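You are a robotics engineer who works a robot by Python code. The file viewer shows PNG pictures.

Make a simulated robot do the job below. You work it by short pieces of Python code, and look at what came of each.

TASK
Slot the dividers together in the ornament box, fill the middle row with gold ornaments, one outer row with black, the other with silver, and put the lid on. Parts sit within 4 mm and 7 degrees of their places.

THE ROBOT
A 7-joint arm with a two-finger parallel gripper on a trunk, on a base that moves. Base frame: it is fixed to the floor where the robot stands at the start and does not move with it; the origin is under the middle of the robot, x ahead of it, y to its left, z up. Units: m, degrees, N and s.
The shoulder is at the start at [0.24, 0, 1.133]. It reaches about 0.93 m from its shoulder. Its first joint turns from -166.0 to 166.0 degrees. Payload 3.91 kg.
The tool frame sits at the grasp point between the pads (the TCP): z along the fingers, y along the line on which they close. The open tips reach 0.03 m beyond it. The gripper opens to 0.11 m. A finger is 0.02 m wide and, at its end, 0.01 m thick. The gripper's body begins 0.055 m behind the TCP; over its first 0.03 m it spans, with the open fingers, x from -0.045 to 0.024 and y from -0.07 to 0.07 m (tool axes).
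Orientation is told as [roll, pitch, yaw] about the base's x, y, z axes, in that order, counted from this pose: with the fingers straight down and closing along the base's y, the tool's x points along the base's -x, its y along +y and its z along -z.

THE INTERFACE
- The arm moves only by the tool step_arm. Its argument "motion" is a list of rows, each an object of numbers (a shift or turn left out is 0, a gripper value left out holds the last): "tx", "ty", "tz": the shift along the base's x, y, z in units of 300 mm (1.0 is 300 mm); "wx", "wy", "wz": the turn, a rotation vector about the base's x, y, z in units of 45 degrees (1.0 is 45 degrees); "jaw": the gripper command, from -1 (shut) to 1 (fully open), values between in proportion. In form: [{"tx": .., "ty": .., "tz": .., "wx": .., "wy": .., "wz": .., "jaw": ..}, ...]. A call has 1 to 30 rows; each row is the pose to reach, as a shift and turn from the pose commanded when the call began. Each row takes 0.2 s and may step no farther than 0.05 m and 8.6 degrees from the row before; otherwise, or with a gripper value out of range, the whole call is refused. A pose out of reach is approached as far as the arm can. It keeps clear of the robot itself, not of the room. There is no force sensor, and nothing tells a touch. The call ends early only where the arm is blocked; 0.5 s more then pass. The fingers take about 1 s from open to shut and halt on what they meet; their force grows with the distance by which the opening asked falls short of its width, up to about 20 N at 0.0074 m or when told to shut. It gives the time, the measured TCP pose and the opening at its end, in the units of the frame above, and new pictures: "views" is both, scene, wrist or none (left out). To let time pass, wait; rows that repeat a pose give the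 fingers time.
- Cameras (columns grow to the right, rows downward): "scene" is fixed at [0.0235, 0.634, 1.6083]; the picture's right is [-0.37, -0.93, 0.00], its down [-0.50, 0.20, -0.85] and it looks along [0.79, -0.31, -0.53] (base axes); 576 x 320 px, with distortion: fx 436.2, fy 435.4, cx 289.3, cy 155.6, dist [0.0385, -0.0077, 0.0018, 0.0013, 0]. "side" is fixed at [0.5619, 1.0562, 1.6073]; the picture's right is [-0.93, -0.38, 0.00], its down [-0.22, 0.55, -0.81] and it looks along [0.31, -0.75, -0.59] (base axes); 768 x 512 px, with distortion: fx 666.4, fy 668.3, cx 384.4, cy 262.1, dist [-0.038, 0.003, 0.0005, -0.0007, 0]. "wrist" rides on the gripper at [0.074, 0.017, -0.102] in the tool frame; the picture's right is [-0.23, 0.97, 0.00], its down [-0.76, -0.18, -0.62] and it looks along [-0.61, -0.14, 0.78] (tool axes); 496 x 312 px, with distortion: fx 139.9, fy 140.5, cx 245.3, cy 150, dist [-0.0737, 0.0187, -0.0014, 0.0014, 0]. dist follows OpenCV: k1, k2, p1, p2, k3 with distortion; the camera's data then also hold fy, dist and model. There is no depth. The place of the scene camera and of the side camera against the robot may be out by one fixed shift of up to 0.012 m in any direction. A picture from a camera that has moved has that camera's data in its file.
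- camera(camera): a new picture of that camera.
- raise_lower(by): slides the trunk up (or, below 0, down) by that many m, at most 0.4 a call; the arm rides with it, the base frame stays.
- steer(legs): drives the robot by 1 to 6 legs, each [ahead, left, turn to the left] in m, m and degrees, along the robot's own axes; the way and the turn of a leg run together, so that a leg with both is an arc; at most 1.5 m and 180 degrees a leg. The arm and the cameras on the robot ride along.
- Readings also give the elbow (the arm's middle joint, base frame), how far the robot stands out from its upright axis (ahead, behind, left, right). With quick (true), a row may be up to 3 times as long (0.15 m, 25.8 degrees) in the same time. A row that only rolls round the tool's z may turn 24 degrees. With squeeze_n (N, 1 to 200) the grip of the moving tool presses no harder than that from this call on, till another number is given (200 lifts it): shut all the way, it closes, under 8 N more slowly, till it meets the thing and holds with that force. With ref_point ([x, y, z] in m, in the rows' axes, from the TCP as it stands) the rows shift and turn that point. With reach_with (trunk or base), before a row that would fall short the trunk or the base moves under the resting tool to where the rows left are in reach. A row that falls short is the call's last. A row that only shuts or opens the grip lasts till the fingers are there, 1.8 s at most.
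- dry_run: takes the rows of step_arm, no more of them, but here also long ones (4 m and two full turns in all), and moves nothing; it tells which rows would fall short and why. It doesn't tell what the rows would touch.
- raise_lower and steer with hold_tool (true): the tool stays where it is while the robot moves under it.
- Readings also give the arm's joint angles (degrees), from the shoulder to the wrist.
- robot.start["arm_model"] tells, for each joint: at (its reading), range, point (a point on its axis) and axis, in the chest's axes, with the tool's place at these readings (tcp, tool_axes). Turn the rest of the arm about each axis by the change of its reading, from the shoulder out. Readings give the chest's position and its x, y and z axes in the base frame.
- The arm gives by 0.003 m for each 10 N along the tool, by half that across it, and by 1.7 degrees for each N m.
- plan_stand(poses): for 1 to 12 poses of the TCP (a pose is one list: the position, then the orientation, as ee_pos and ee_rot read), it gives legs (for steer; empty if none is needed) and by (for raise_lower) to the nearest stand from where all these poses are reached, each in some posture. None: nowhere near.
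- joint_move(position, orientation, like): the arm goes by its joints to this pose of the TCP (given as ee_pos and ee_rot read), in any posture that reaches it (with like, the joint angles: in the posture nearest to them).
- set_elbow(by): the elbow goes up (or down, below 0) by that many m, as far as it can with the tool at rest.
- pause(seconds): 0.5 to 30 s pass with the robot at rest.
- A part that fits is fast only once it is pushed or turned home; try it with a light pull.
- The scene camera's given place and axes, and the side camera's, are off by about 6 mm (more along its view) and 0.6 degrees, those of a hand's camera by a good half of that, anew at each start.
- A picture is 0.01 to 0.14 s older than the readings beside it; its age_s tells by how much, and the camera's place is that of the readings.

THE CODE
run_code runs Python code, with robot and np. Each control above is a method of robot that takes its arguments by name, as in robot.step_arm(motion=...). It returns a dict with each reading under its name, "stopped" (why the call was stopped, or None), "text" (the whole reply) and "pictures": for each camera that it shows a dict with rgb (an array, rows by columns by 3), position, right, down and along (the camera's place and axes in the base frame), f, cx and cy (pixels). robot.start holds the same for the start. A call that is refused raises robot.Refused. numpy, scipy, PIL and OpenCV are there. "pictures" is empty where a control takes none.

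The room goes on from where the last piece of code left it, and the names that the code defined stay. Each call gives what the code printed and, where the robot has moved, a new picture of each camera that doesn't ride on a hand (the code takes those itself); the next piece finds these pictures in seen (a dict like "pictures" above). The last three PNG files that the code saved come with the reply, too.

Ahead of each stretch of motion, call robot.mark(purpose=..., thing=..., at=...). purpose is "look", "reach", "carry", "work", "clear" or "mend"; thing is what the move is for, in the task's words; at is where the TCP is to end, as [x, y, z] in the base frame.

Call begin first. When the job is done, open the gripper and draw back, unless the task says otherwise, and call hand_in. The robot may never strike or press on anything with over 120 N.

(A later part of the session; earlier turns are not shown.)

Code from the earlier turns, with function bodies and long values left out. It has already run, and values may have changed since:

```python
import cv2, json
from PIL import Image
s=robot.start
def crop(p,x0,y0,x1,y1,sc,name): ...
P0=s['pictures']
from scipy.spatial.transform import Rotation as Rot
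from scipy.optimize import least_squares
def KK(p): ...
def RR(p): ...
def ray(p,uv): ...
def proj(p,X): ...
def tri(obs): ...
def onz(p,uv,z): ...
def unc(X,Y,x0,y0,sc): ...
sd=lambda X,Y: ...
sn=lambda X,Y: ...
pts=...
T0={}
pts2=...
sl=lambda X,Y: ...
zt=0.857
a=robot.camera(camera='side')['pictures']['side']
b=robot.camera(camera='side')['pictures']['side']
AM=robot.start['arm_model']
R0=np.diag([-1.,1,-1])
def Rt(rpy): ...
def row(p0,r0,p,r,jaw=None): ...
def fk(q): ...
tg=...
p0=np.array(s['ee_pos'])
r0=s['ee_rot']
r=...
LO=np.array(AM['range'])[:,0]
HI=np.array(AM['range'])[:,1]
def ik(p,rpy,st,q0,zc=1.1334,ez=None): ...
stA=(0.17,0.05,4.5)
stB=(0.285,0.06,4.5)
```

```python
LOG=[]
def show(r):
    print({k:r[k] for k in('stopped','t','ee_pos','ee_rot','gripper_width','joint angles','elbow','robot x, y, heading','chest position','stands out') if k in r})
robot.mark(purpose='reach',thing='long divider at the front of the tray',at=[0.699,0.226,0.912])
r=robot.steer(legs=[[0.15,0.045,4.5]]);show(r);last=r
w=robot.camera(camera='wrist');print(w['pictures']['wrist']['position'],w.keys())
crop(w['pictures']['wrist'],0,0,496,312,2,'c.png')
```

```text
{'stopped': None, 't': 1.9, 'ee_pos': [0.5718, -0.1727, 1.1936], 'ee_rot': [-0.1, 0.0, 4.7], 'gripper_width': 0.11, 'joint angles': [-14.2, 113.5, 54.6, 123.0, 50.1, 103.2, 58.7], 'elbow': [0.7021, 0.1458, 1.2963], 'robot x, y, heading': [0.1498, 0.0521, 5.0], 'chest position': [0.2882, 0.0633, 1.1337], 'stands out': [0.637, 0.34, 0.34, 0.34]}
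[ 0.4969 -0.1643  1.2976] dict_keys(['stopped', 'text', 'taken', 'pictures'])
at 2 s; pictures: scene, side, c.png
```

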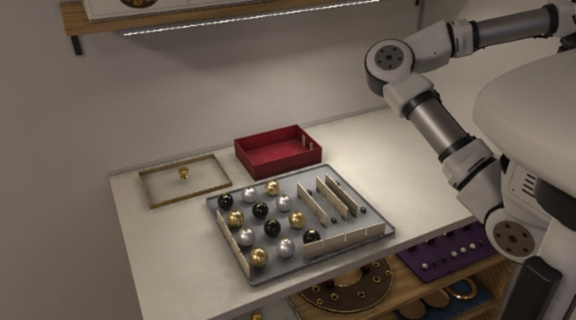

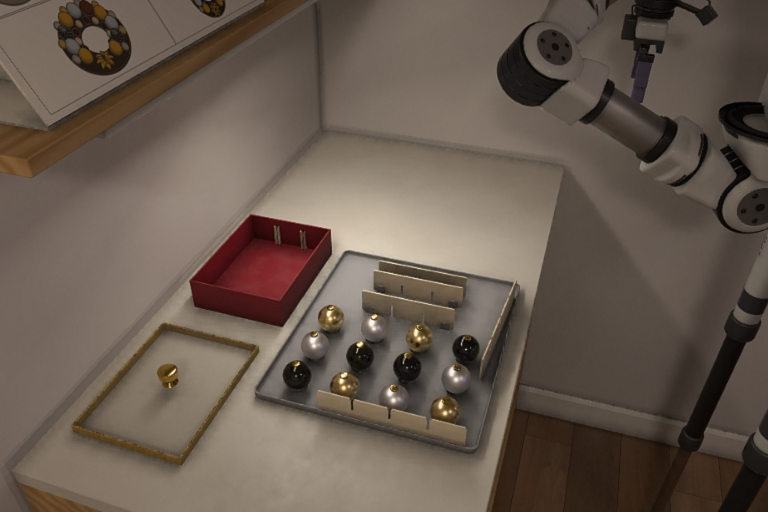

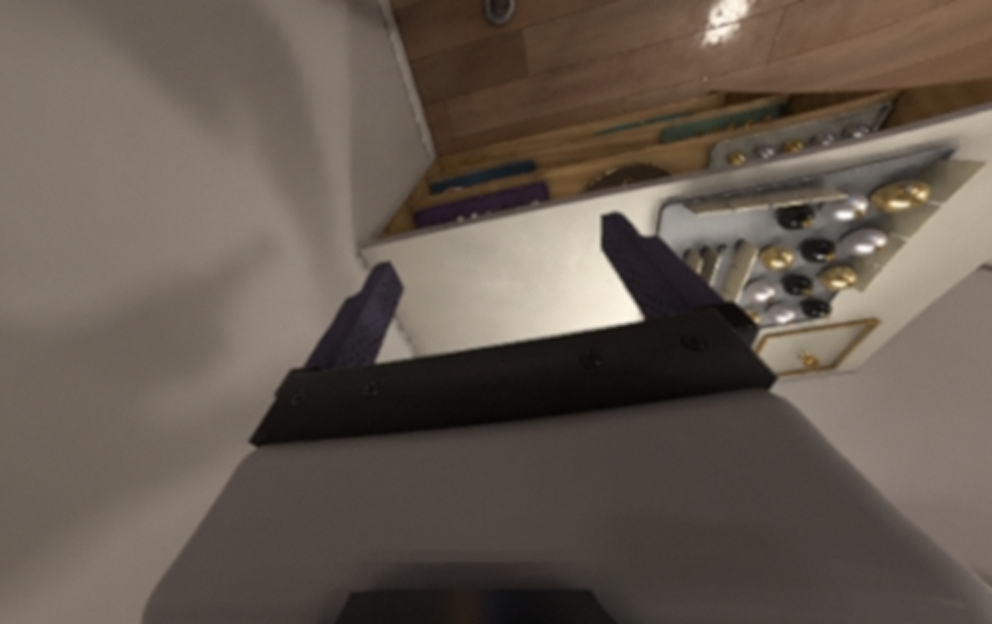

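```python
from scipy.ndimage import gaussian_filter1d
cmd=np.array([0.5715,-0.1730,1.1945,0,0,4.75]);curw=0.11
def J(w): return float(np.clip(w/0.055-1,-1,1))
def path(start,wps,v=0.22,wv=38.,blend=0.03,acc=0.45):
    # rounded polyline in (x,y,z,r,p,y) with eased ends; returns the poses for 0.2 s rows
    W=np.array([start]+[list(w[:3])+([0,0,w[3]] if len(w)==4 else list(w[3:])) for w in wps],float)
    def met(D): return np.maximum(np.linalg.norm(D[:,:3],axis=1),np.linalg.norm(D[:,3:],axis=1)*v/wv)
    L=np.r_[0,np.cumsum(met(np.diff(W,axis=0))+1e-9)]
    n=max(int(L[-1]/0.0005),8);u=np.linspace(0,L[-1],n)
    D=np.stack([np.interp(u,L,W[:,i]) for i in range(6)],1)
    if len(W)>2 and blend>0:
        m=min(n-1,int(blend/0.0005*2)); E=np.r_[2*D[0]-D[m:0:-1],D,2*D[-1]-D[-2:-m-2:-1]]
        D=gaussian_filter1d(E,blend/0.0005/2.5,axis=0,mode='nearest')[m:m+n];D[0]=W[0];D[-1]=W[-1]
    S=np.r_[0,np.cumsum(met(np.diff(D,axis=0))+1e-12)];Ls=S[-1]
    ta=min(v/acc,np.sqrt(Ls/acc));vp=acc*ta;T=Ls/vp+ta
    N=max(int(np.ceil(T/0.2)),1);t=np.arange(1,N+1)*T/N
    sv=np.where(t<ta,.5*acc*t**2,np.where(t<T-ta,vp*(t-ta/2),Ls-.5*acc*(T-t)**2))
    return np.stack([np.interp(sv,S,D[:,i]) for i in range(6)],1)
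def run(poses,widths=None,dry=False,views='none',**kw):
    global cmd,curw,last
    if widths is None: widths=[None]*len(poses)
    rows=[row(cmd[:3],cmd[3:],p[:3],p[3:],None if w is None else J(w)) for p,w in zip(poses,widths)]
    if dry: return robot.dry_run(motion=rows)['text']
    r=robot.step_arm(motion=rows,views=views,**kw);last=r
    if r['stopped']:
        print('STOPPED',r['text']);cmd=np.r_[r['ee_pos'],r['ee_rot']];raise RuntimeError('stopped')
    cmd=np.array(poses[-1],float)
    for w in widths:
        if w is not None:curw=w
    LOG.append((cmd.copy(),{k:v for k,v in r.items() if k not in('pictures','text')}))
    er=np.array(r['ee_rot'])-cmd[3:];er=(er+180)%360-180
    print('t',r['t'],'cmd',cmd,'err mm',((np.array(r['ee_pos'])-cmd[:3])*1000).round(1),'deg',er.round(1),'w',r['gripper_width'],'q',r['joint angles'],'chest',r['chest position'])
    return r
def go(wps,w=None,dry=False,v=0.22,wv=38.,blend=0.03,acc=0.45,wfrom=0,**kw):
    ps=path(cmd,wps,v,wv,blend,acc)
    ws=None if w is None else [w if i>=wfrom else None for i in range(len(ps))]
    return run(ps,ws,dry=dry,**kw)
def grip(w,n=1,**kw): return run([cmd.copy()]*n,[w]*n,**kw)
SN={}
def snap(name,n=4,cams=('wrist','side','scene')):
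    o={'cmd':cmd.copy(),'read':{k:v for k,v in last.items() if k not in('pictures','text')}}
    for c in cams:
        ps=[robot.camera(camera=c)['pictures'][c] for i in range(n)]
        p=dict(ps[-1]);p['f32']=np.mean([q['rgb'].astype(np.float32) for q in ps],0);p['rgb']=p['f32'].round().astype(np.uint8);o[c]=p
    SN[name]=o;return o
snap('s0',8)
wp=[[0.72,0.0,1.13,48],[0.699,0.226,1.02,89.4],[0.699,0.226,0.985,89.4]]
print(go(wp,w=0.04,dry=True,blend=0.06))
```

```text
every row is in reach
at 2 s; pictures: scene, side
```

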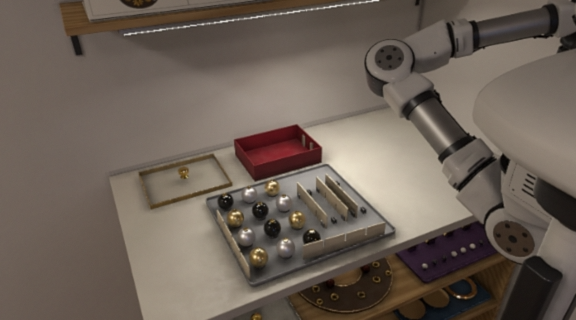

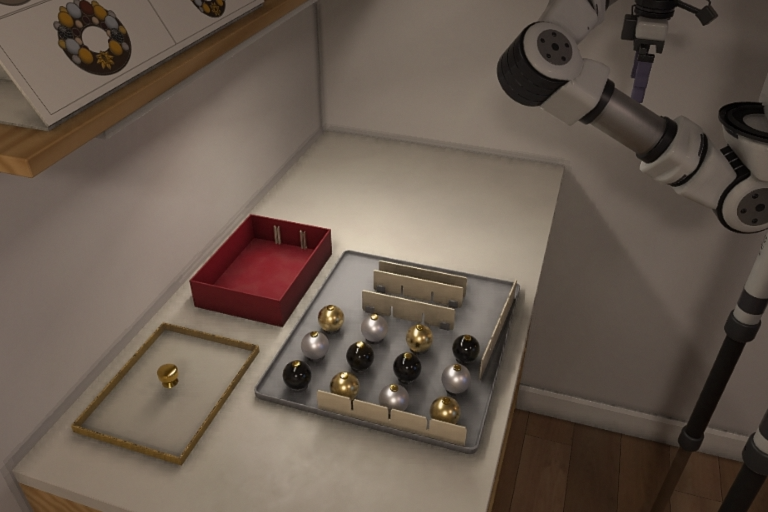

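```python
robot.mark(purpose='reach',thing='long divider at the front of the tray',at=[0.699,0.226,0.985])
r=go(wp,w=0.04,blend=0.06)
o=snap('a1')
print(o['wrist']['position'],r['elbow'])
crop(o['wrist'],0,0,496,220,3,'a.png')
crop(o['side'],420,140,640,400,5,'b.png')
```

```text
t 5.2 cmd [ 0.699  0.226  0.985  0.     0.    89.4  ] err mm [ 0.8 -1.   0.4] deg [ 0.1  0.1 -0.1] w 0.0401 q [-88.2, 92.0, 81.0, 133.1, 82.3, 95.2, 50.0] chest [0.2887, 0.0615, 1.1343]
[0.682  0.1505 1.0876] [0.4047, 0.4329, 1.1513]
at 5 s; pictures: scene, side, a.png, b.png
```

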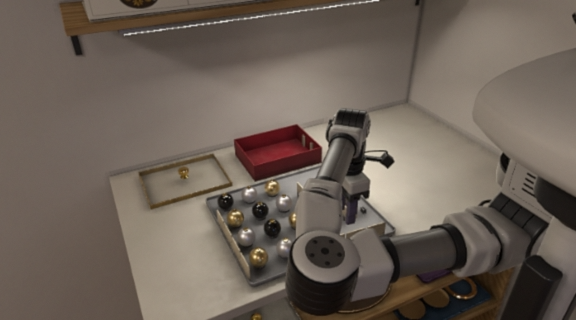

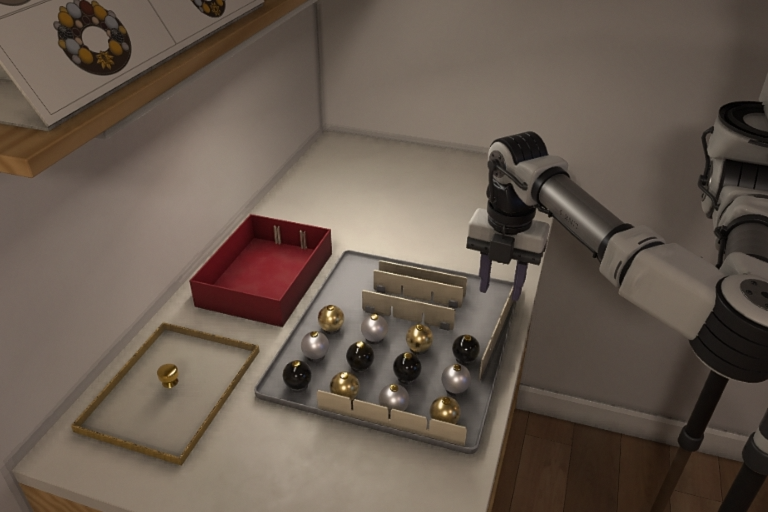

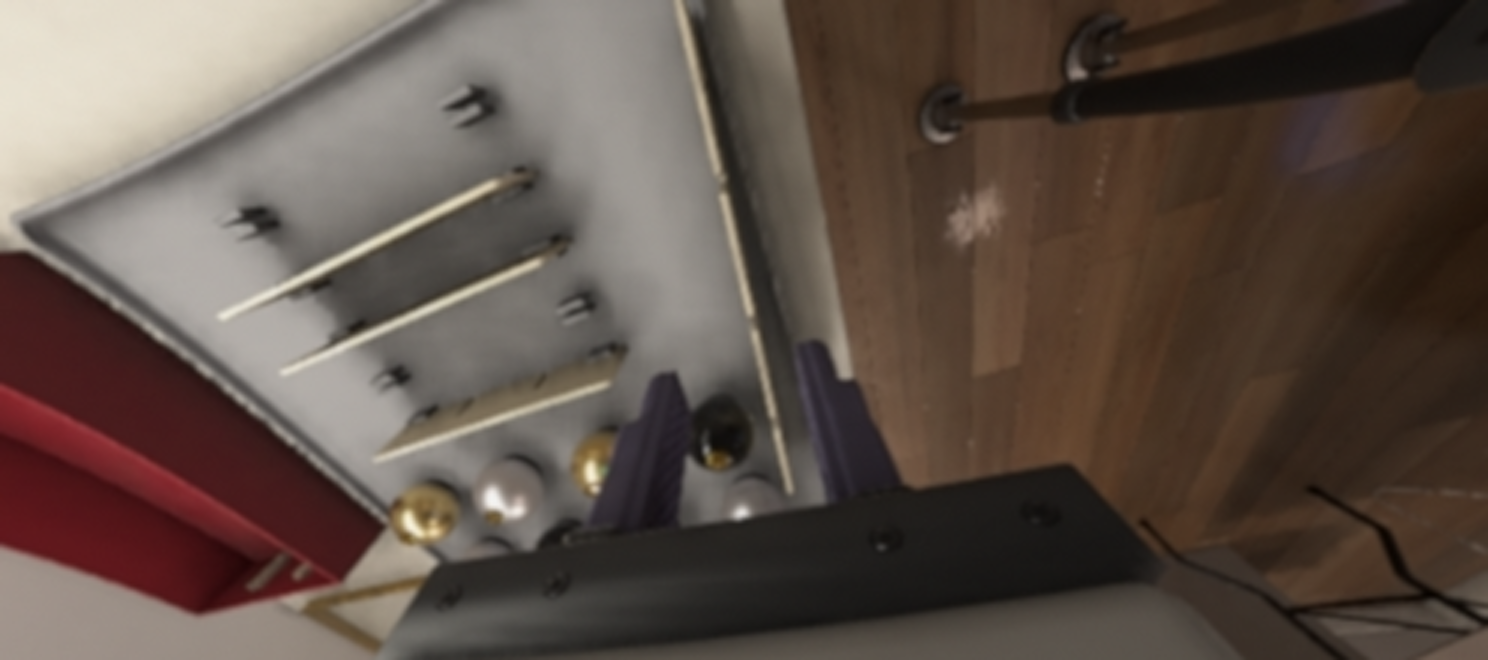

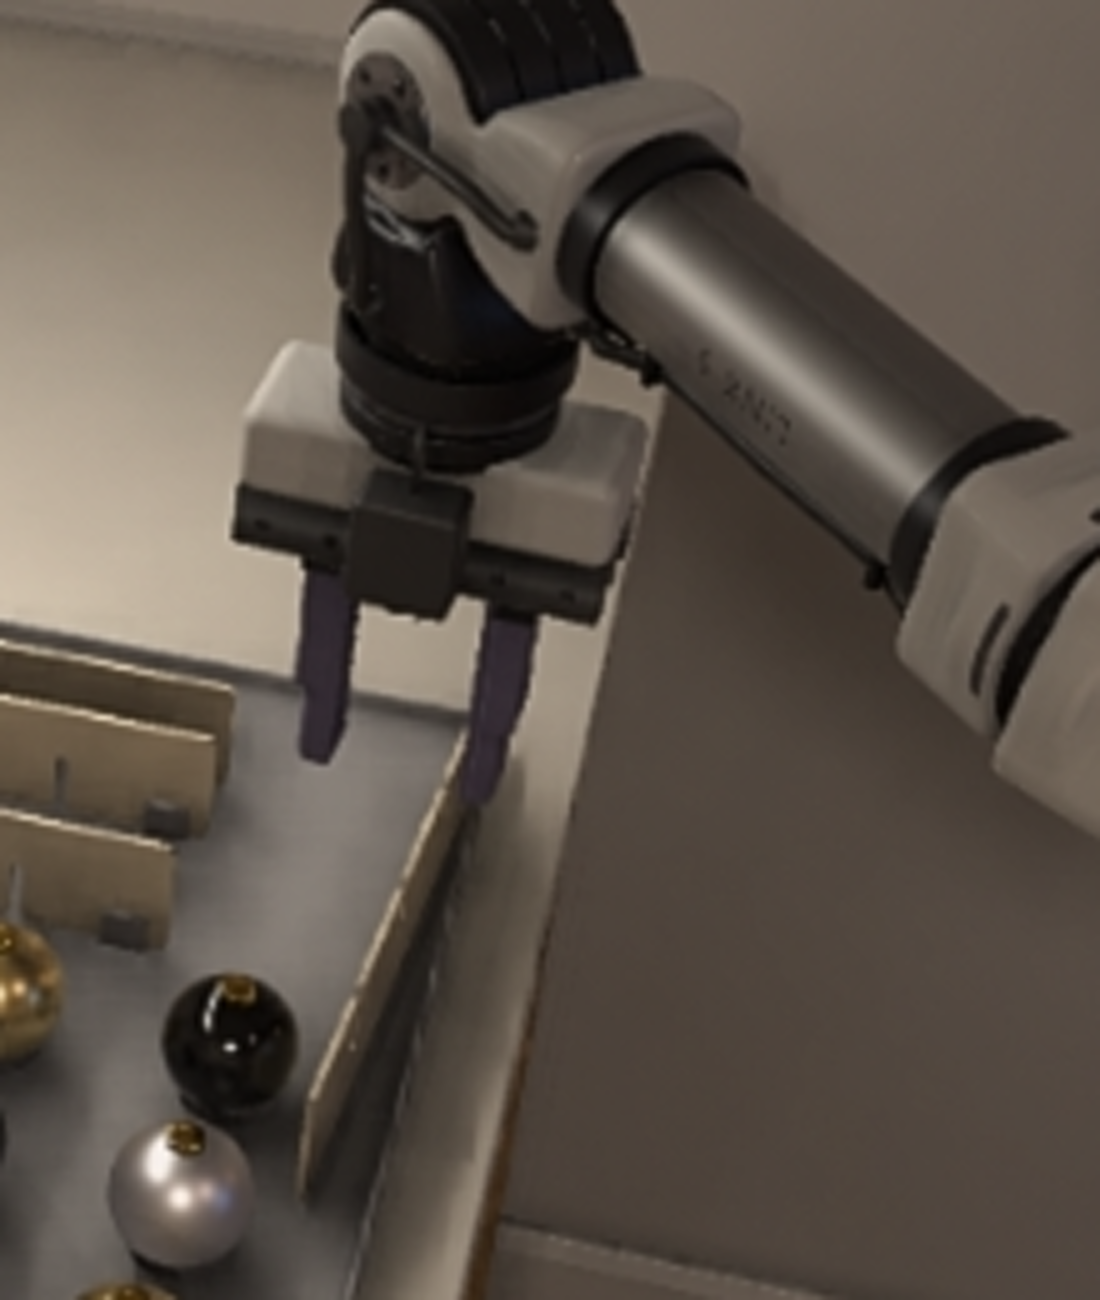

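```python
def view(p,x0,y0,x1,y1,sc,name,pts=None,segs=None,gam=1.0,grid=0):
    im=p['f32'] if 'f32' in p else p['rgb'].astype(np.float32)
    im=255*(np.clip(im,0,255)/255)**gam
    c=np.clip(cv2.resize(np.ascontiguousarray(im[y0:y1,x0:x1]),None,fx=sc,fy=sc,interpolation=cv2.INTER_CUBIC),0,255).astype(np.uint8)
    f=lambda u:((np.array(u)-[x0,y0]+.5)*sc-.5)
    if pts is not None:
        for X in pts:
            u=f(proj(p,X));
            if np.abs(u).max()<1e4: cv2.drawMarker(c,tuple(int(round(a)) for a in u),(0,255,0),cv2.MARKER_CROSS,9,1)
    if segs is not None:
        for A,B in segs:
            U=f(proj(p,np.linspace(A,B,20)))
            if np.abs(U).max()<1e4: cv2.polylines(c,[np.round(U*16).astype(np.int32)],False,(0,255,255),1,cv2.LINE_AA,4)
    Image.fromarray(c).save(name)
def T2W(c,X): return np.array(X)@Rt(c[3:]).T+c[:3]
tips=lambda w:[[sx*0.01,sy*w/2,0.03] for sx in(-1,1) for sy in(-1,1)]
o=SN['a1']
view(o['wrist'],50,30,230,210,7,'a.png',pts=list(T0.values()),gam=.8)
view(o['wrist'],190,0,320,190,7,'b.png',pts=list(T2W(cmd,tips(.04)))+[T0['LB+']],gam=.6)
view(o['side'],460,235,550,315,12,'c.png',pts=list(T2W(cmd,tips(.04))),gam=.7)
```

```text
at 5 s; pictures: a.png, b.png, c.png
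```

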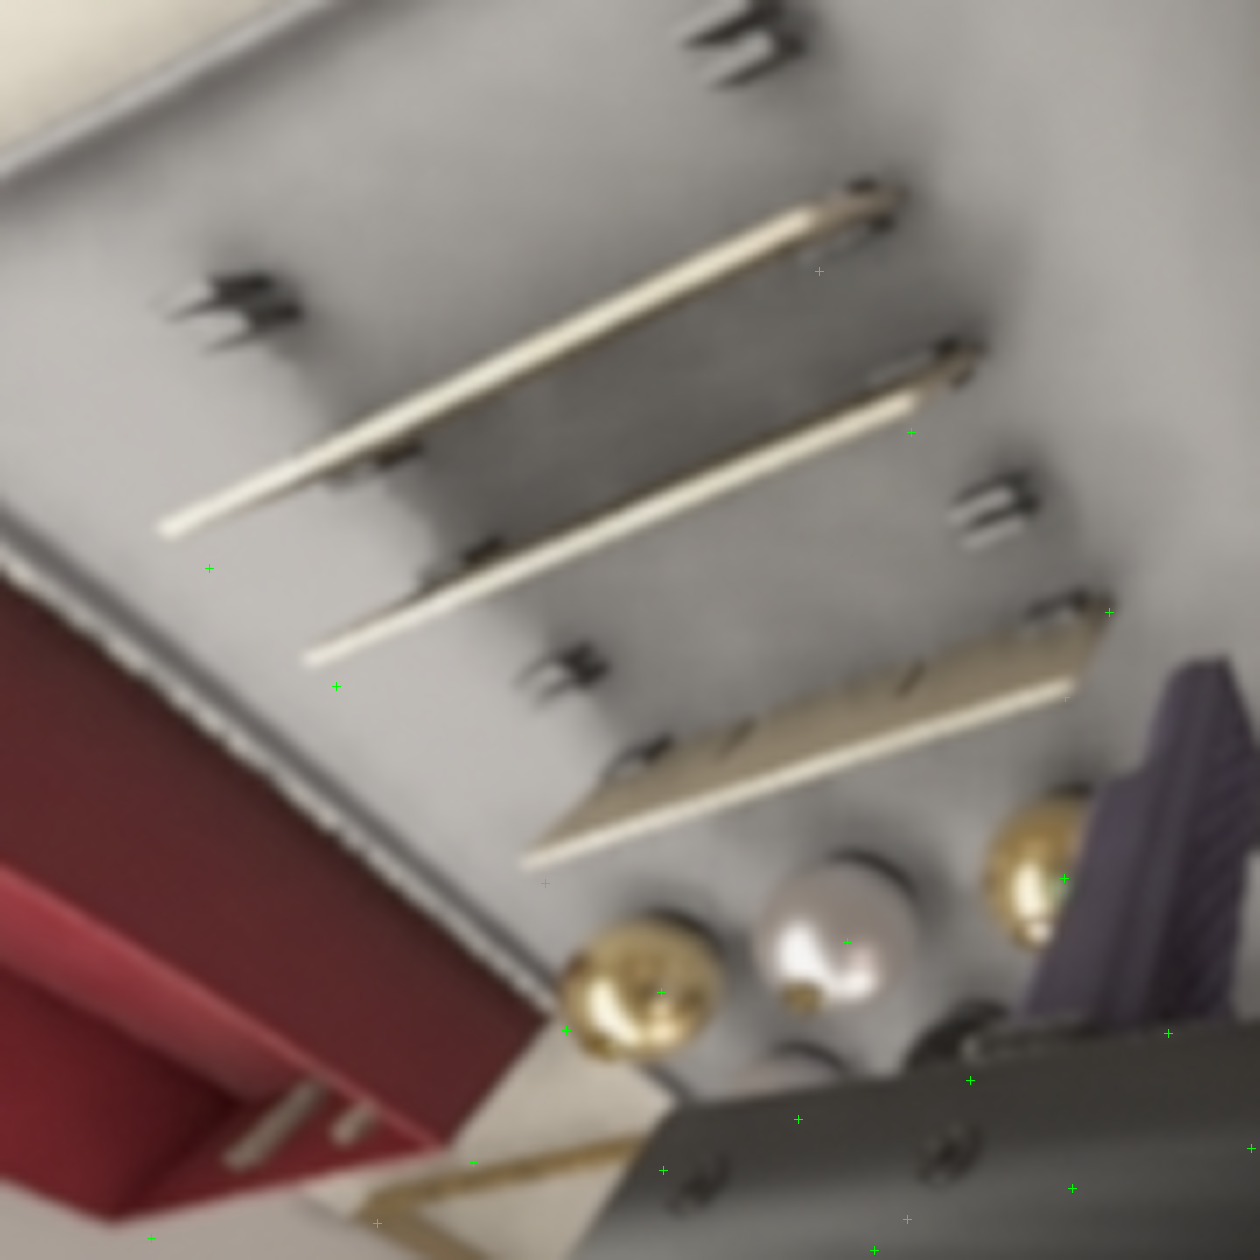

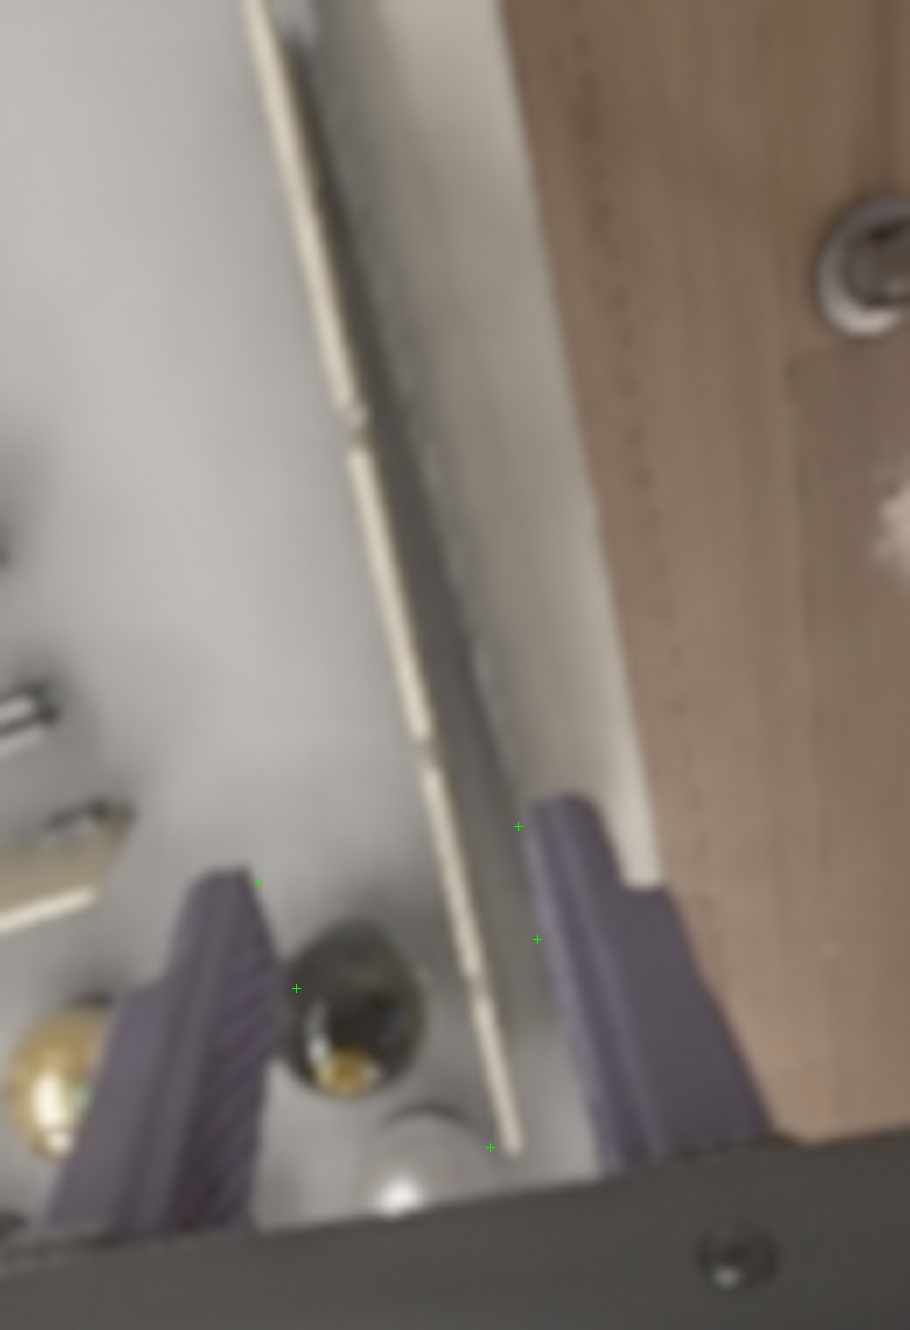

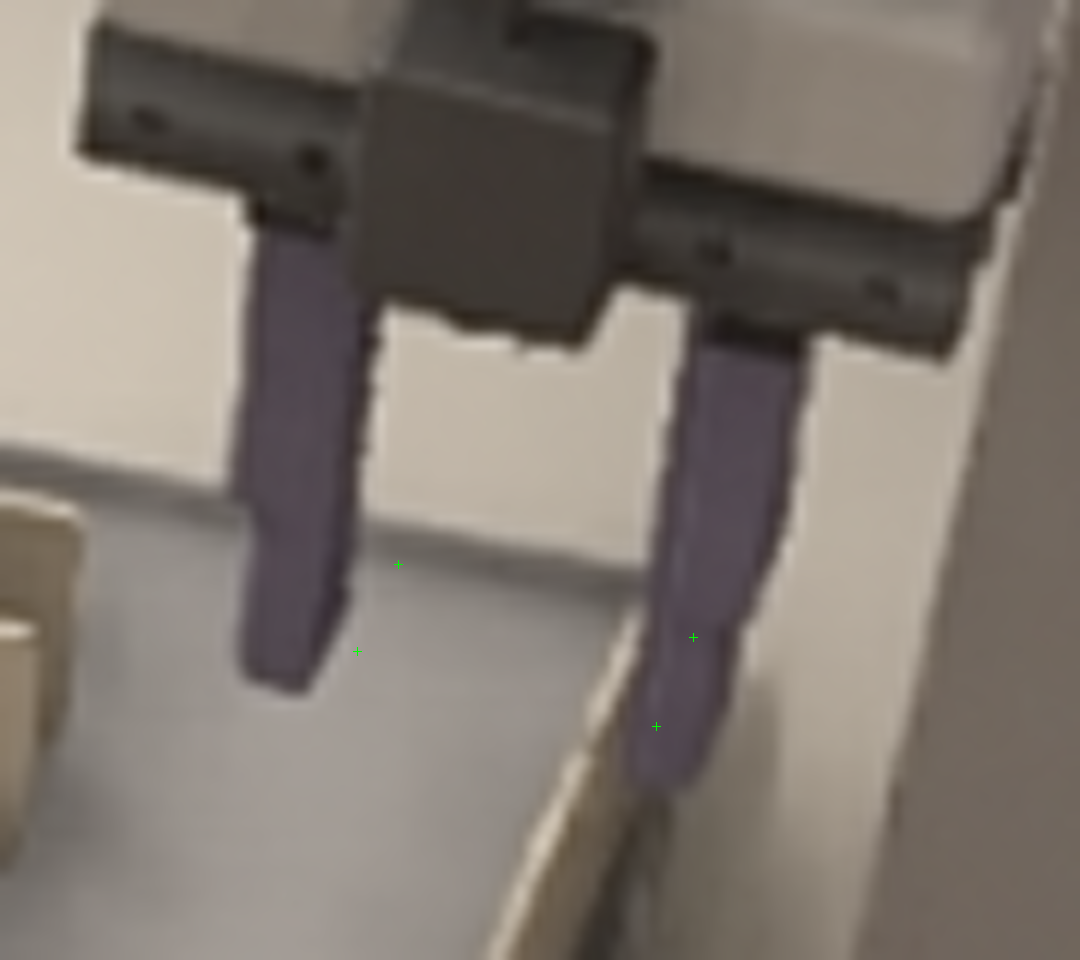

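```python
def pose_of(o):
    rd=np.r_[o['read']['ee_pos'],o['read']['ee_rot']];d=rd-o['cmd'];d[3:]=(d[3:]+180)%360-180
    return o['cmd']+d*np.array([.4,.4,.4,.7,.7,.7])
for k in SN:
    o=SN[k];rd=np.r_[o['read']['ee_pos'],o['read']['ee_rot']];Rm=Rt(rd[3:])
    print(Rm.T@(o['wrist']['position']-rd[:3]),(RR(o['wrist'])@Rm).ravel())
WR0=Rot.from_matrix([RR(SN[k]['wrist'])@Rt(SN[k]['read']['ee_rot']) for k in SN]).mean().as_matrix();WP0=np.array([0.074,0.017,-0.102])
def mk(base,pos,Rm):
    p=dict(base);p['position']=pos;p['right'],p['down'],p['along']=Rm;return p
def rv(a): return Rot.from_rotvec(a).as_matrix()
CAL={'scene':np.zeros(6),'side':np.zeros(6),'wrist':np.zeros(6)};DP={}
def toolpose(sn_,DP_=None):
    c=pose_of(SN[sn_]);d=(DP if DP_ is None else DP_).get(sn_,np.zeros(6))
    return c[:3]+d[:3],rv(d[3:])@Rt(c[3:])
def cam(sn_,c,CAL_=None,DP_=None):
    a=(CAL if CAL_ is None else CAL_)[c]
    if c=='wrist':
        t,Rm=toolpose(sn_,DP_)
        return mk(SN[sn_][c],t+Rm@(WP0+a[:3]),WR0@rv(a[3:]).T@Rm.T)
    return mk(SN[sn_][c],P0[c]['position']+a[:3],RR(P0[c])@rv(a[3:]).T)
OBS=[]   # (snapshot, camera, point, uv, sigma)
for k,(a,b) in {**pts,**pts2}.items():
    if k in('lid--',):continue
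    sg=0.8 if k[:2] in('tr','LA','S1b') or 'b' in k[2:] and k[:3]!='box' else 0.4
    OBS+= [('s0','side',k,sd(*a),sg),('s0','scene',k,sn(*b),sg)]
for k,a,b in[('lid+-',(620,138),(467,221)),('lid--',(1190,272),(559,358)),('lid-+',(725,952),(155,477)),('lid++',(72,750),(95,314)),('knob',(647,427),(318,298))]:
    OBS+= [('s0','side',k,sl(*a),.6),('s0','scene',k,sn(*b),.6)]
def add(sn_,c,x0,y0,sc,d,sg=0.4):
    for k,v in d.items(): OBS.append((sn_,c,k,unc(*v,x0,y0,sc),sg))
add('a1','wrist',50,30,7,{'S3+':(160,529),'S3-':(812,213),'S2+':(305,660),'S2-':(916,399),'S1+':(522,865),'S1-':(1076,684),'g1':(640,991),'s2':(836,936),'box-+':(446,1148),'box++':(110,1224),'boxb-+':(548,1015)})
add('a1','wrist',190,0,7,{'LB+':(516,1155),'LBs1':(355,432),'LBs2':(427,755),'LBs3':(477,988),'k4':(353,1011),'T+-':(248,866),'T++':(533,802),'T--':(281,965)})
add('a1','side',460,235,12,{'T--':(308,695),'T+-':(350,605),'T-+':(628,783)},0.5)
add('s0','scene',280,160,10,{'LBs1':(862,670),'LBs2':(651,734),'LBs3':(437,800)},0.5)
add('s0','wrist',0,0,2,{'T+-':(389,263),'T++':(602,216)},0.8)
PT=dict(T0);PT.update({'LBs1':np.array([.698,.172,.9]),'LBs2':np.array([.698,.226,.9]),'LBs3':np.array([.698,.28,.9])})
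FG=np.array([0.01,0.0013,0.03])
def BA(verbose=True,extra=None):
    global CAL,DP,FG
    names=sorted({o[2] for o in OBS if o[2][0]!='T'});sns=sorted({o[0] for o in OBS})
    groups={}
    for o in OBS: groups.setdefault((o[0],o[1]),[]).append(o)
    def unpack(x):
        C={c:x[6*i:6*i+6] for i,c in enumerate(('scene','side','wrist'))};n=18
        D={k:x[n+6*i:n+6*i+6] for i,k in enumerate(sns)};n+=6*len(sns)
        F=x[n:n+3];n+=3
        return C,D,F,{k:x[n+3*i:n+3*i+3] for i,k in enumerate(names)}
    x0=np.r_[CAL['scene'],CAL['side'],CAL['wrist'],np.concatenate([DP.get(k,np.zeros(6)) for k in sns]),FG,np.concatenate([PT[k] for k in names])]
    def f(x,rep=False):
        C,D,F,P=unpack(x);e=[]
        for (k,c),g in groups.items():
            p=cam(k,c,C,D);t,Rm=toolpose(k,D);wd=SN[k]['read']['gripper_width'];sg=lambda ch:1 if ch=='+' else -1
            X=[P[o[2]] if o[2][0]!='T' else t+Rm@[sg(o[2][1])*F[0],sg(o[2][2])*(wd/2+F[1]),F[2]] for o in g]
            r_=proj(p,np.array(X))-np.array([o[3] for o in g])
            e.append((r_/np.array([o[4] for o in g])[:,None]).ravel())
            if rep: print(k,c,'rms',np.sqrt((r_**2).mean()).round(2),[(o[2],q.round(1).tolist()) for o,q in zip(g,r_) if np.abs(q).max()>2*o[4]])
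        for c in('scene','side'): e+=[C[c][:3]/0.009,C[c][3:]/np.radians(.5)]
        e+=[(C['scene'][:3]-C['side'][:3])/0.008,C['wrist'][:3]/0.003,C['wrist'][3:]/np.radians(.35)]
        for k in sns: e+=[D[k][:3]/0.0006,D[k][3:]/np.radians(.1)]
        e+=[(F-[0.01,0.001,0.03])/[0.001,0.001,0.001]]
        d=lambda a,b:P[a]-P[b]
        # level tops, even slots
        zs=np.array([P[k][2] for k in('S1+','S1-','S2+','S2-','S3+','S3-','LB+','LB-','LBs1','LBs2','LBs3')]);e.append((zs-zs.mean())/0.0004)
        zs=np.array([P[k][2] for k in('box++','box+-','box--','box-+')]);e.append((zs-zs.mean())/0.0004)
        zs=np.array([P[a+b][2] for a in'gsk' for b in'1234']);e.append((zs-zs.mean())/0.0004)
        zs=np.array([P[k][2] for k in('lid++','lid+-','lid--','lid-+')]);e.append((zs-zs.mean())/0.0006)
        e+=[(d('LBs1','LBs2')-d('LBs2','LBs3'))/0.0002,(P['LBs2']-(P['LB+']+P['LB-'])/2)/0.0004,(d('box++','box+-')-d('box-+','box--'))/0.0003,[d('box++','box+-')@d('box++','box-+')/0.2/0.0003],d('box-+','boxb-+')[:2]/0.0005,d('box--','boxb--')[:2]/0.0005]
        if extra: e+=extra(P)
        return np.concatenate(e)
    o=least_squares(f,x0,x_scale=0.001,loss='soft_l1',f_scale=2,max_nfev=25)
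    CAL,D,FG,P=unpack(o.x);DP.update(D);PT.update(P)
    if verbose:
        f(o.x,True)
        for c in CAL: print(c,(CAL[c][:3]*1000).round(1),np.degrees(CAL[c][3:]).round(2))
        print('FG',FG,{k:np.r_[v[:3]*1000,np.degrees(v[3:])].round(2).tolist() for k,v in D.items()})
BA()
def rep():
    for k in sorted(PT): print(k,PT[k],end=' | ')
    print()
    for a,b in[('box+-','box--'),('box-+','box--'),('S1+','S1-'),('S2+','S2-'),('S3+','S3-'),('LA+','LA-'),('LB+','LB-'),('LBs3','LBs1'),('lid+-','lid--'),('lid-+','lid--')]:
        d=PT[a]-PT[b];print(a,b,np.linalg.norm(d).round(4),np.degrees(np.arctan2(d[1],d[0])).round(2),(PT[a]+PT[b])/2)
rep()
```

```text
[ 0.074   0.0143 -0.104 ] [-0.2283  0.9736 -0.0025 -0.7604 -0.1799 -0.624  -0.608  -0.1405  0.7814]
[ 0.0749  0.0171 -0.102 ] [-0.2299  0.9732  0.     -0.7606 -0.1797 -0.6238 -0.6071 -0.1434  0.7816]
s0 side rms 0.23 []
s0 scene rms 0.33 []
a1 wrist rms 0.24 []
a1 side rms 0.41 []
s0 wrist rms 0.73 []
scene [ 2.1 -4.1  0.9] [ 0.57 -0.16 -0.57]
side [-0.4  0.8  2.2] [-0.39  0.28 -0.  ]
wrist [-1.7 -2.   0.4] [ 0.02 -0.13 -0.1 ]
FG [0.0093 0.0015 0.03  ] {'a1': [-0.01, 0.01, -0.01, 0.0, -0.01, 0.01], 's0': [0.0, 0.0, -0.0, 0.0, -0.0, 0.0]}
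LA+ [0.8938 0.4829 0.9082] | LA- [0.679  0.4661 0.9079] | LAb- [0.6781 0.468  0.875 ] | LB+ [0.6946 0.3334 0.9068] | LB- [0.6921 0.1178 0.9067] | LBb+ [0.6928 0.3326 0.8665] | LBs1 [0.693  0.1699 0.9069] | LBs2 [0.6935 0.2254 0.9068] | LBs3 [0.694  0.2809 0.9067] | S1+ [0.9271 0.2491 0.9069] | S1- [0.7674 0.2368 0.9072] | S1b- [0.7666 0.2373 0.8646] | S2+ [0.9315 0.189  0.9067] | S2- [0.7716 0.177  0.9071] | S3+ [0.9336 0.1588 0.9067] | S3- [0.7738 0.1469 0.9071] | box++ [1.2043 0.349  0.9162] | box+- [1.2206 0.1258 0.9164] | box-+ [1.0368 0.3367 0.9162] | box-- [1.0531 0.1136 0.9164] | boxb-+ [1.0373 0.3368 0.8606] | boxb-- [1.0531 0.1136 0.861 ] | g1 [0.9565 0.3127 0.8851] | g2 [0.8706 0.4423 0.8852] | g3 [0.8046 0.3011 0.8851] | g4 [0.7192 0.431  0.8852] | k1 [0.9473 0.448  0.8852] | k2 [0.8761 0.3742 0.8852] | k3 [0.8003 0.3687 0.8852] | k4 [0.7286 0.2953 0.8851] | knob [1.1205 0.5268 0.8991] | lid++ [1.2004 0.648  0.873 ] | lid+- [1.2168 0.4183 0.8729] | lid-+ [1.0239 0.6353 0.873 ] | lid-- [1.0424 0.4042 0.8732] | s1 [0.9512 0.3806 0.8851] | s2 [0.8806 0.3064 0.8852] | s3 [0.7948 0.4372 0.8852] | s4 [0.7233 0.3646 0.8851] | tr++ [0.9959 0.4902 0.8714] | tr+- [1.0198 0.1144 0.877 ] | tr-+ [0.6628 0.469  0.8732] | tr-- [0.6904 0.0886 0.8758] | 
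box+- box-- 0.1679 4.19 [1.1369 0.1197 0.9164]
box-+ box-- 0.2238 94.19 [1.045  0.2252 0.9163]
S1+ S1- 0.1602 4.41 [0.8473 0.2429 0.907 ]
S2+ S2- 0.1603 4.28 [0.8515 0.183  0.9069]
S3+ S3- 0.1602 4.28 [0.8537 0.1528 0.9069]
LA+ LA- 0.2154 4.46 [0.7864 0.4745 0.908 ]
LB+ LB- 0.2156 89.35 [0.6934 0.2256 0.9068]
LBs3 LBs1 0.111 89.47 [0.6935 0.2254 0.9068]
lid+- lid-- 0.1749 4.61 [1.1296 0.4113 0.8731]
lid-+ lid-- 0.2318 94.58 [1.0332 0.5198 0.8731]
at 5 s; pictures: none, as the robot has not moved
```

```python
robot.mark(purpose='reach',thing='long divider at the front of the tray',at=[0.6932,0.226,0.912])
r=go([[0.6932,0.226,0.955,89.4],[0.6932,0.226,0.912,89.4]],w=0.024,v=0.12,blend=0.015)
o=snap('a2')
view(cam('a2','wrist'),0,0,496,220,3,'a.png',pts=list(PT.values()),gam=.7)
view(cam('a2','wrist'),170,0,330,190,7,'b.png',pts=list(PT.values()),gam=.6)
view(cam('a2','side'),450,260,550,390,9,'c.png',pts=list(PT.values()),gam=.7)
```

```text
t 6.7 cmd [ 0.6932  0.226   0.912   0.      0.     89.4   ] err mm [ 1.3 -1.5  1.2] deg [ 0.1  0.1 -0.1] w 0.024 q [-89.4, 87.6, 92.0, 134.5, 93.0, 90.3, 50.3] chest [0.2888, 0.0615, 1.1343]
at 7 s; pictures: scene, side, a.png, b.png, c.png
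```

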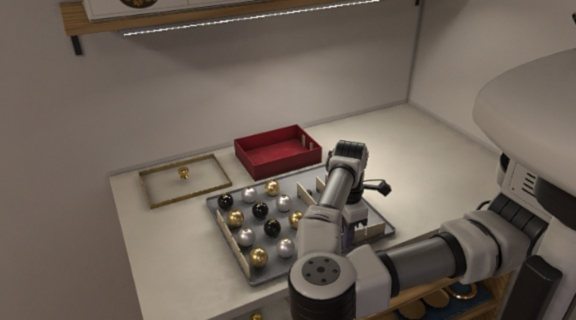

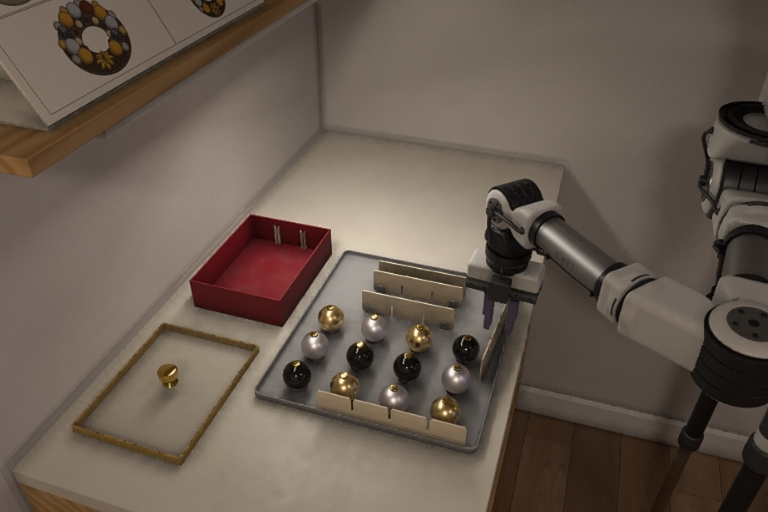

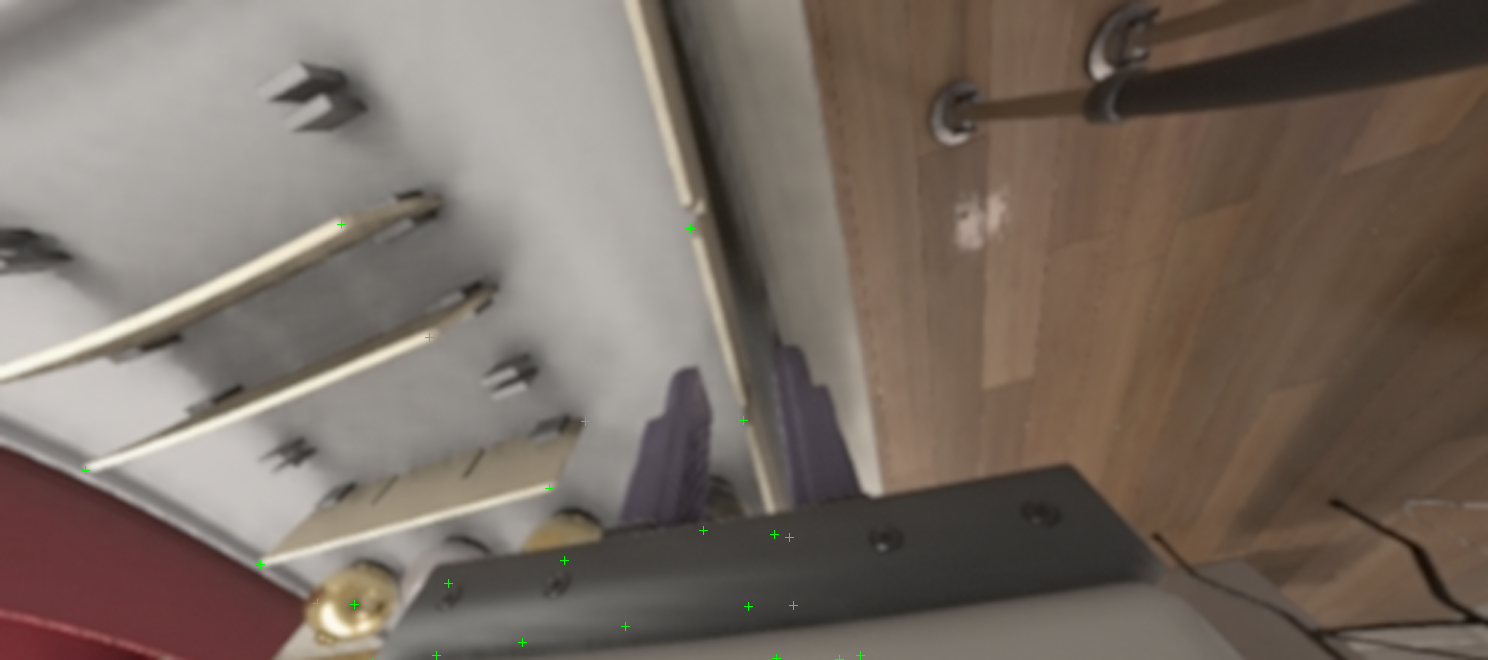

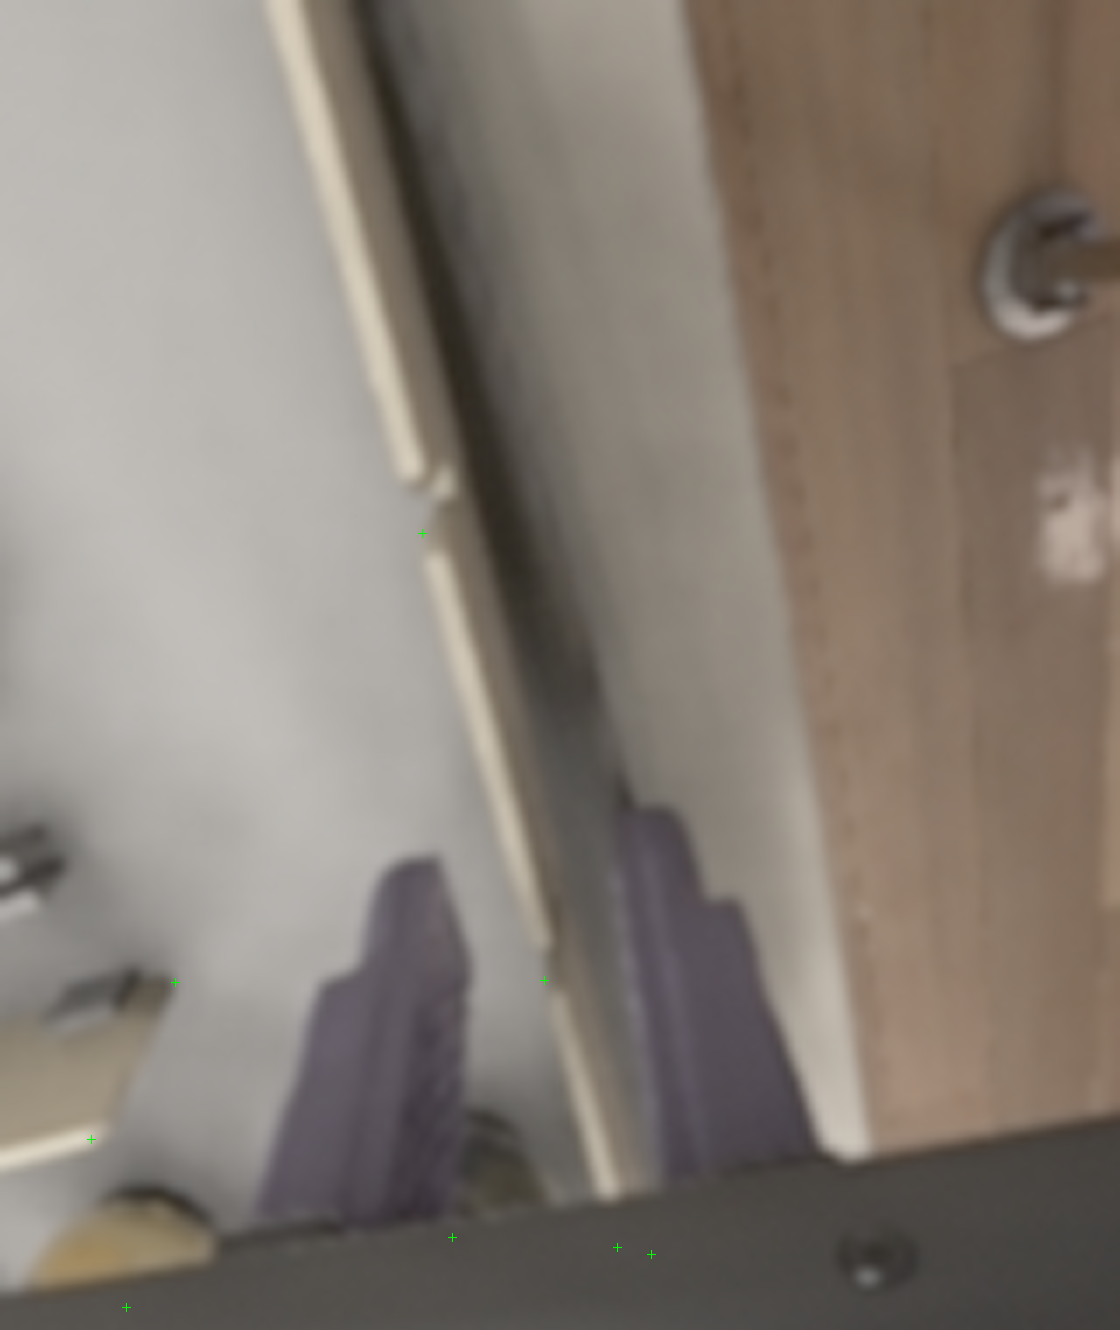

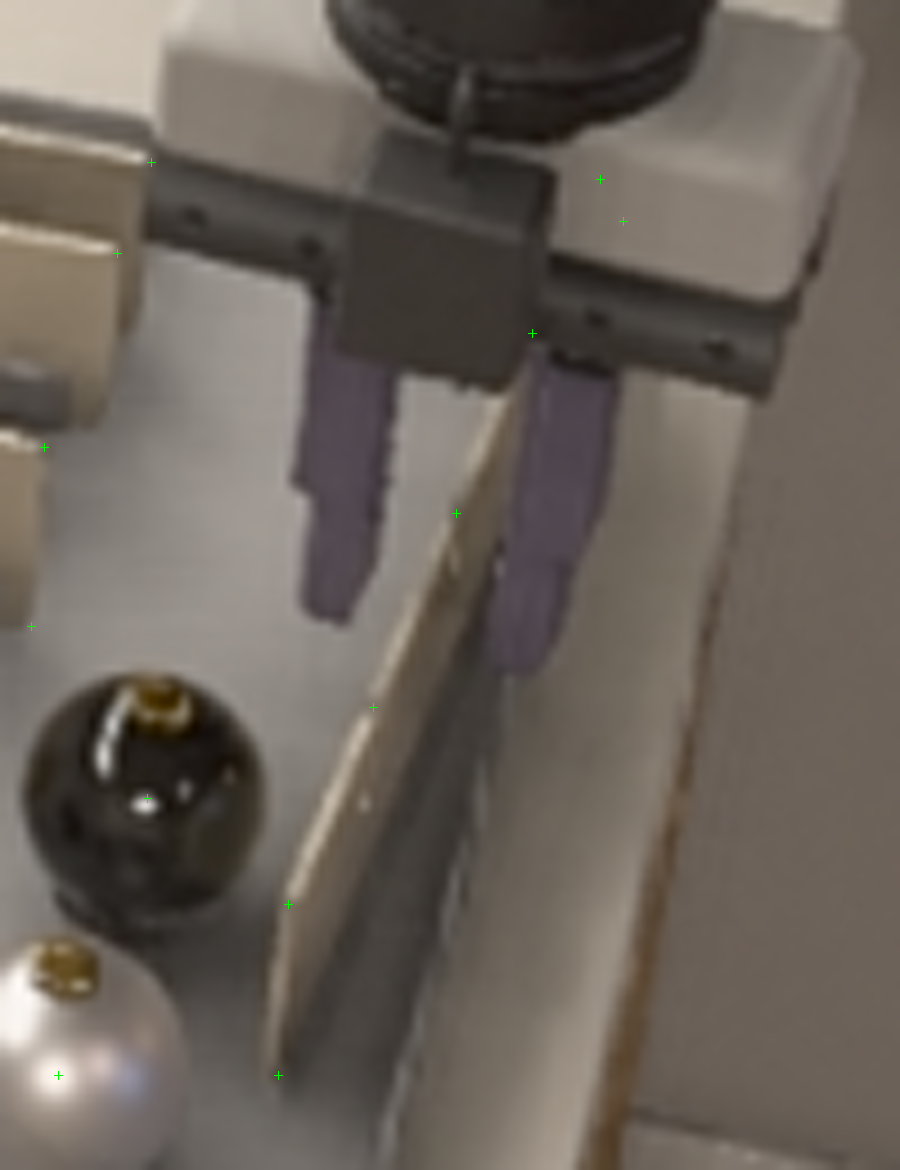

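```python
add('a2','wrist',0,0,3,{'S3-':(346,221),'S2-':(431,334),'S2+':(83,470),'S1-':(553,486),'S1+':(261,564)},0.6)
add('a2','wrist',170,0,7,{'LBs1':(422,519),'LBs2':(551,970),'T+-':(439,855),'T++':(617,812)},0.5)
add('a2','side',450,260,9,{'T--':(345,627),'T-+':(489,665)},0.6)
robot.mark(purpose='reach',thing='long divider at the front of the tray',at=list(cmd[:3]))
r=grip(0.0)
snap('a3',2)
robot.mark(purpose='carry',thing='long divider',at=[0.715,0.226,1.0])
r=go([[0.6932,0.226,0.97,89.4],[0.715,0.226,1.0,90]],v=0.15,blend=0.02)
o=snap('a4')
view(cam('a4','wrist'),0,0,496,220,3,'a.png',gam=.7)
view(cam('a4','side'),420,190,550,370,7,'c.png',gam=.7)
```

```text
t 7.4 cmd [ 0.6932  0.226   0.912   0.      0.     89.4   ] err mm [ 1.3 -1.6  1.1] deg [ 0.1  0.1 -0.1] w 0.0022 q [-89.4, 87.6, 92.0, 134.5, 93.0, 90.3, 50.2] chest [0.2888, 0.0615, 1.1342]
t 8.9 cmd [ 0.715  0.226  1.     0.     0.    90.   ] err mm [ 0.  -0.2  1. ] deg [ 0.  -0.1 -0.2] w 0.0022 q [-85.9, 94.1, 79.4, 130.0, 80.1, 95.4, 50.0] chest [0.2888, 0.0616, 1.1342]
at 9 s; pictures: scene, side, a.png, c.png
```

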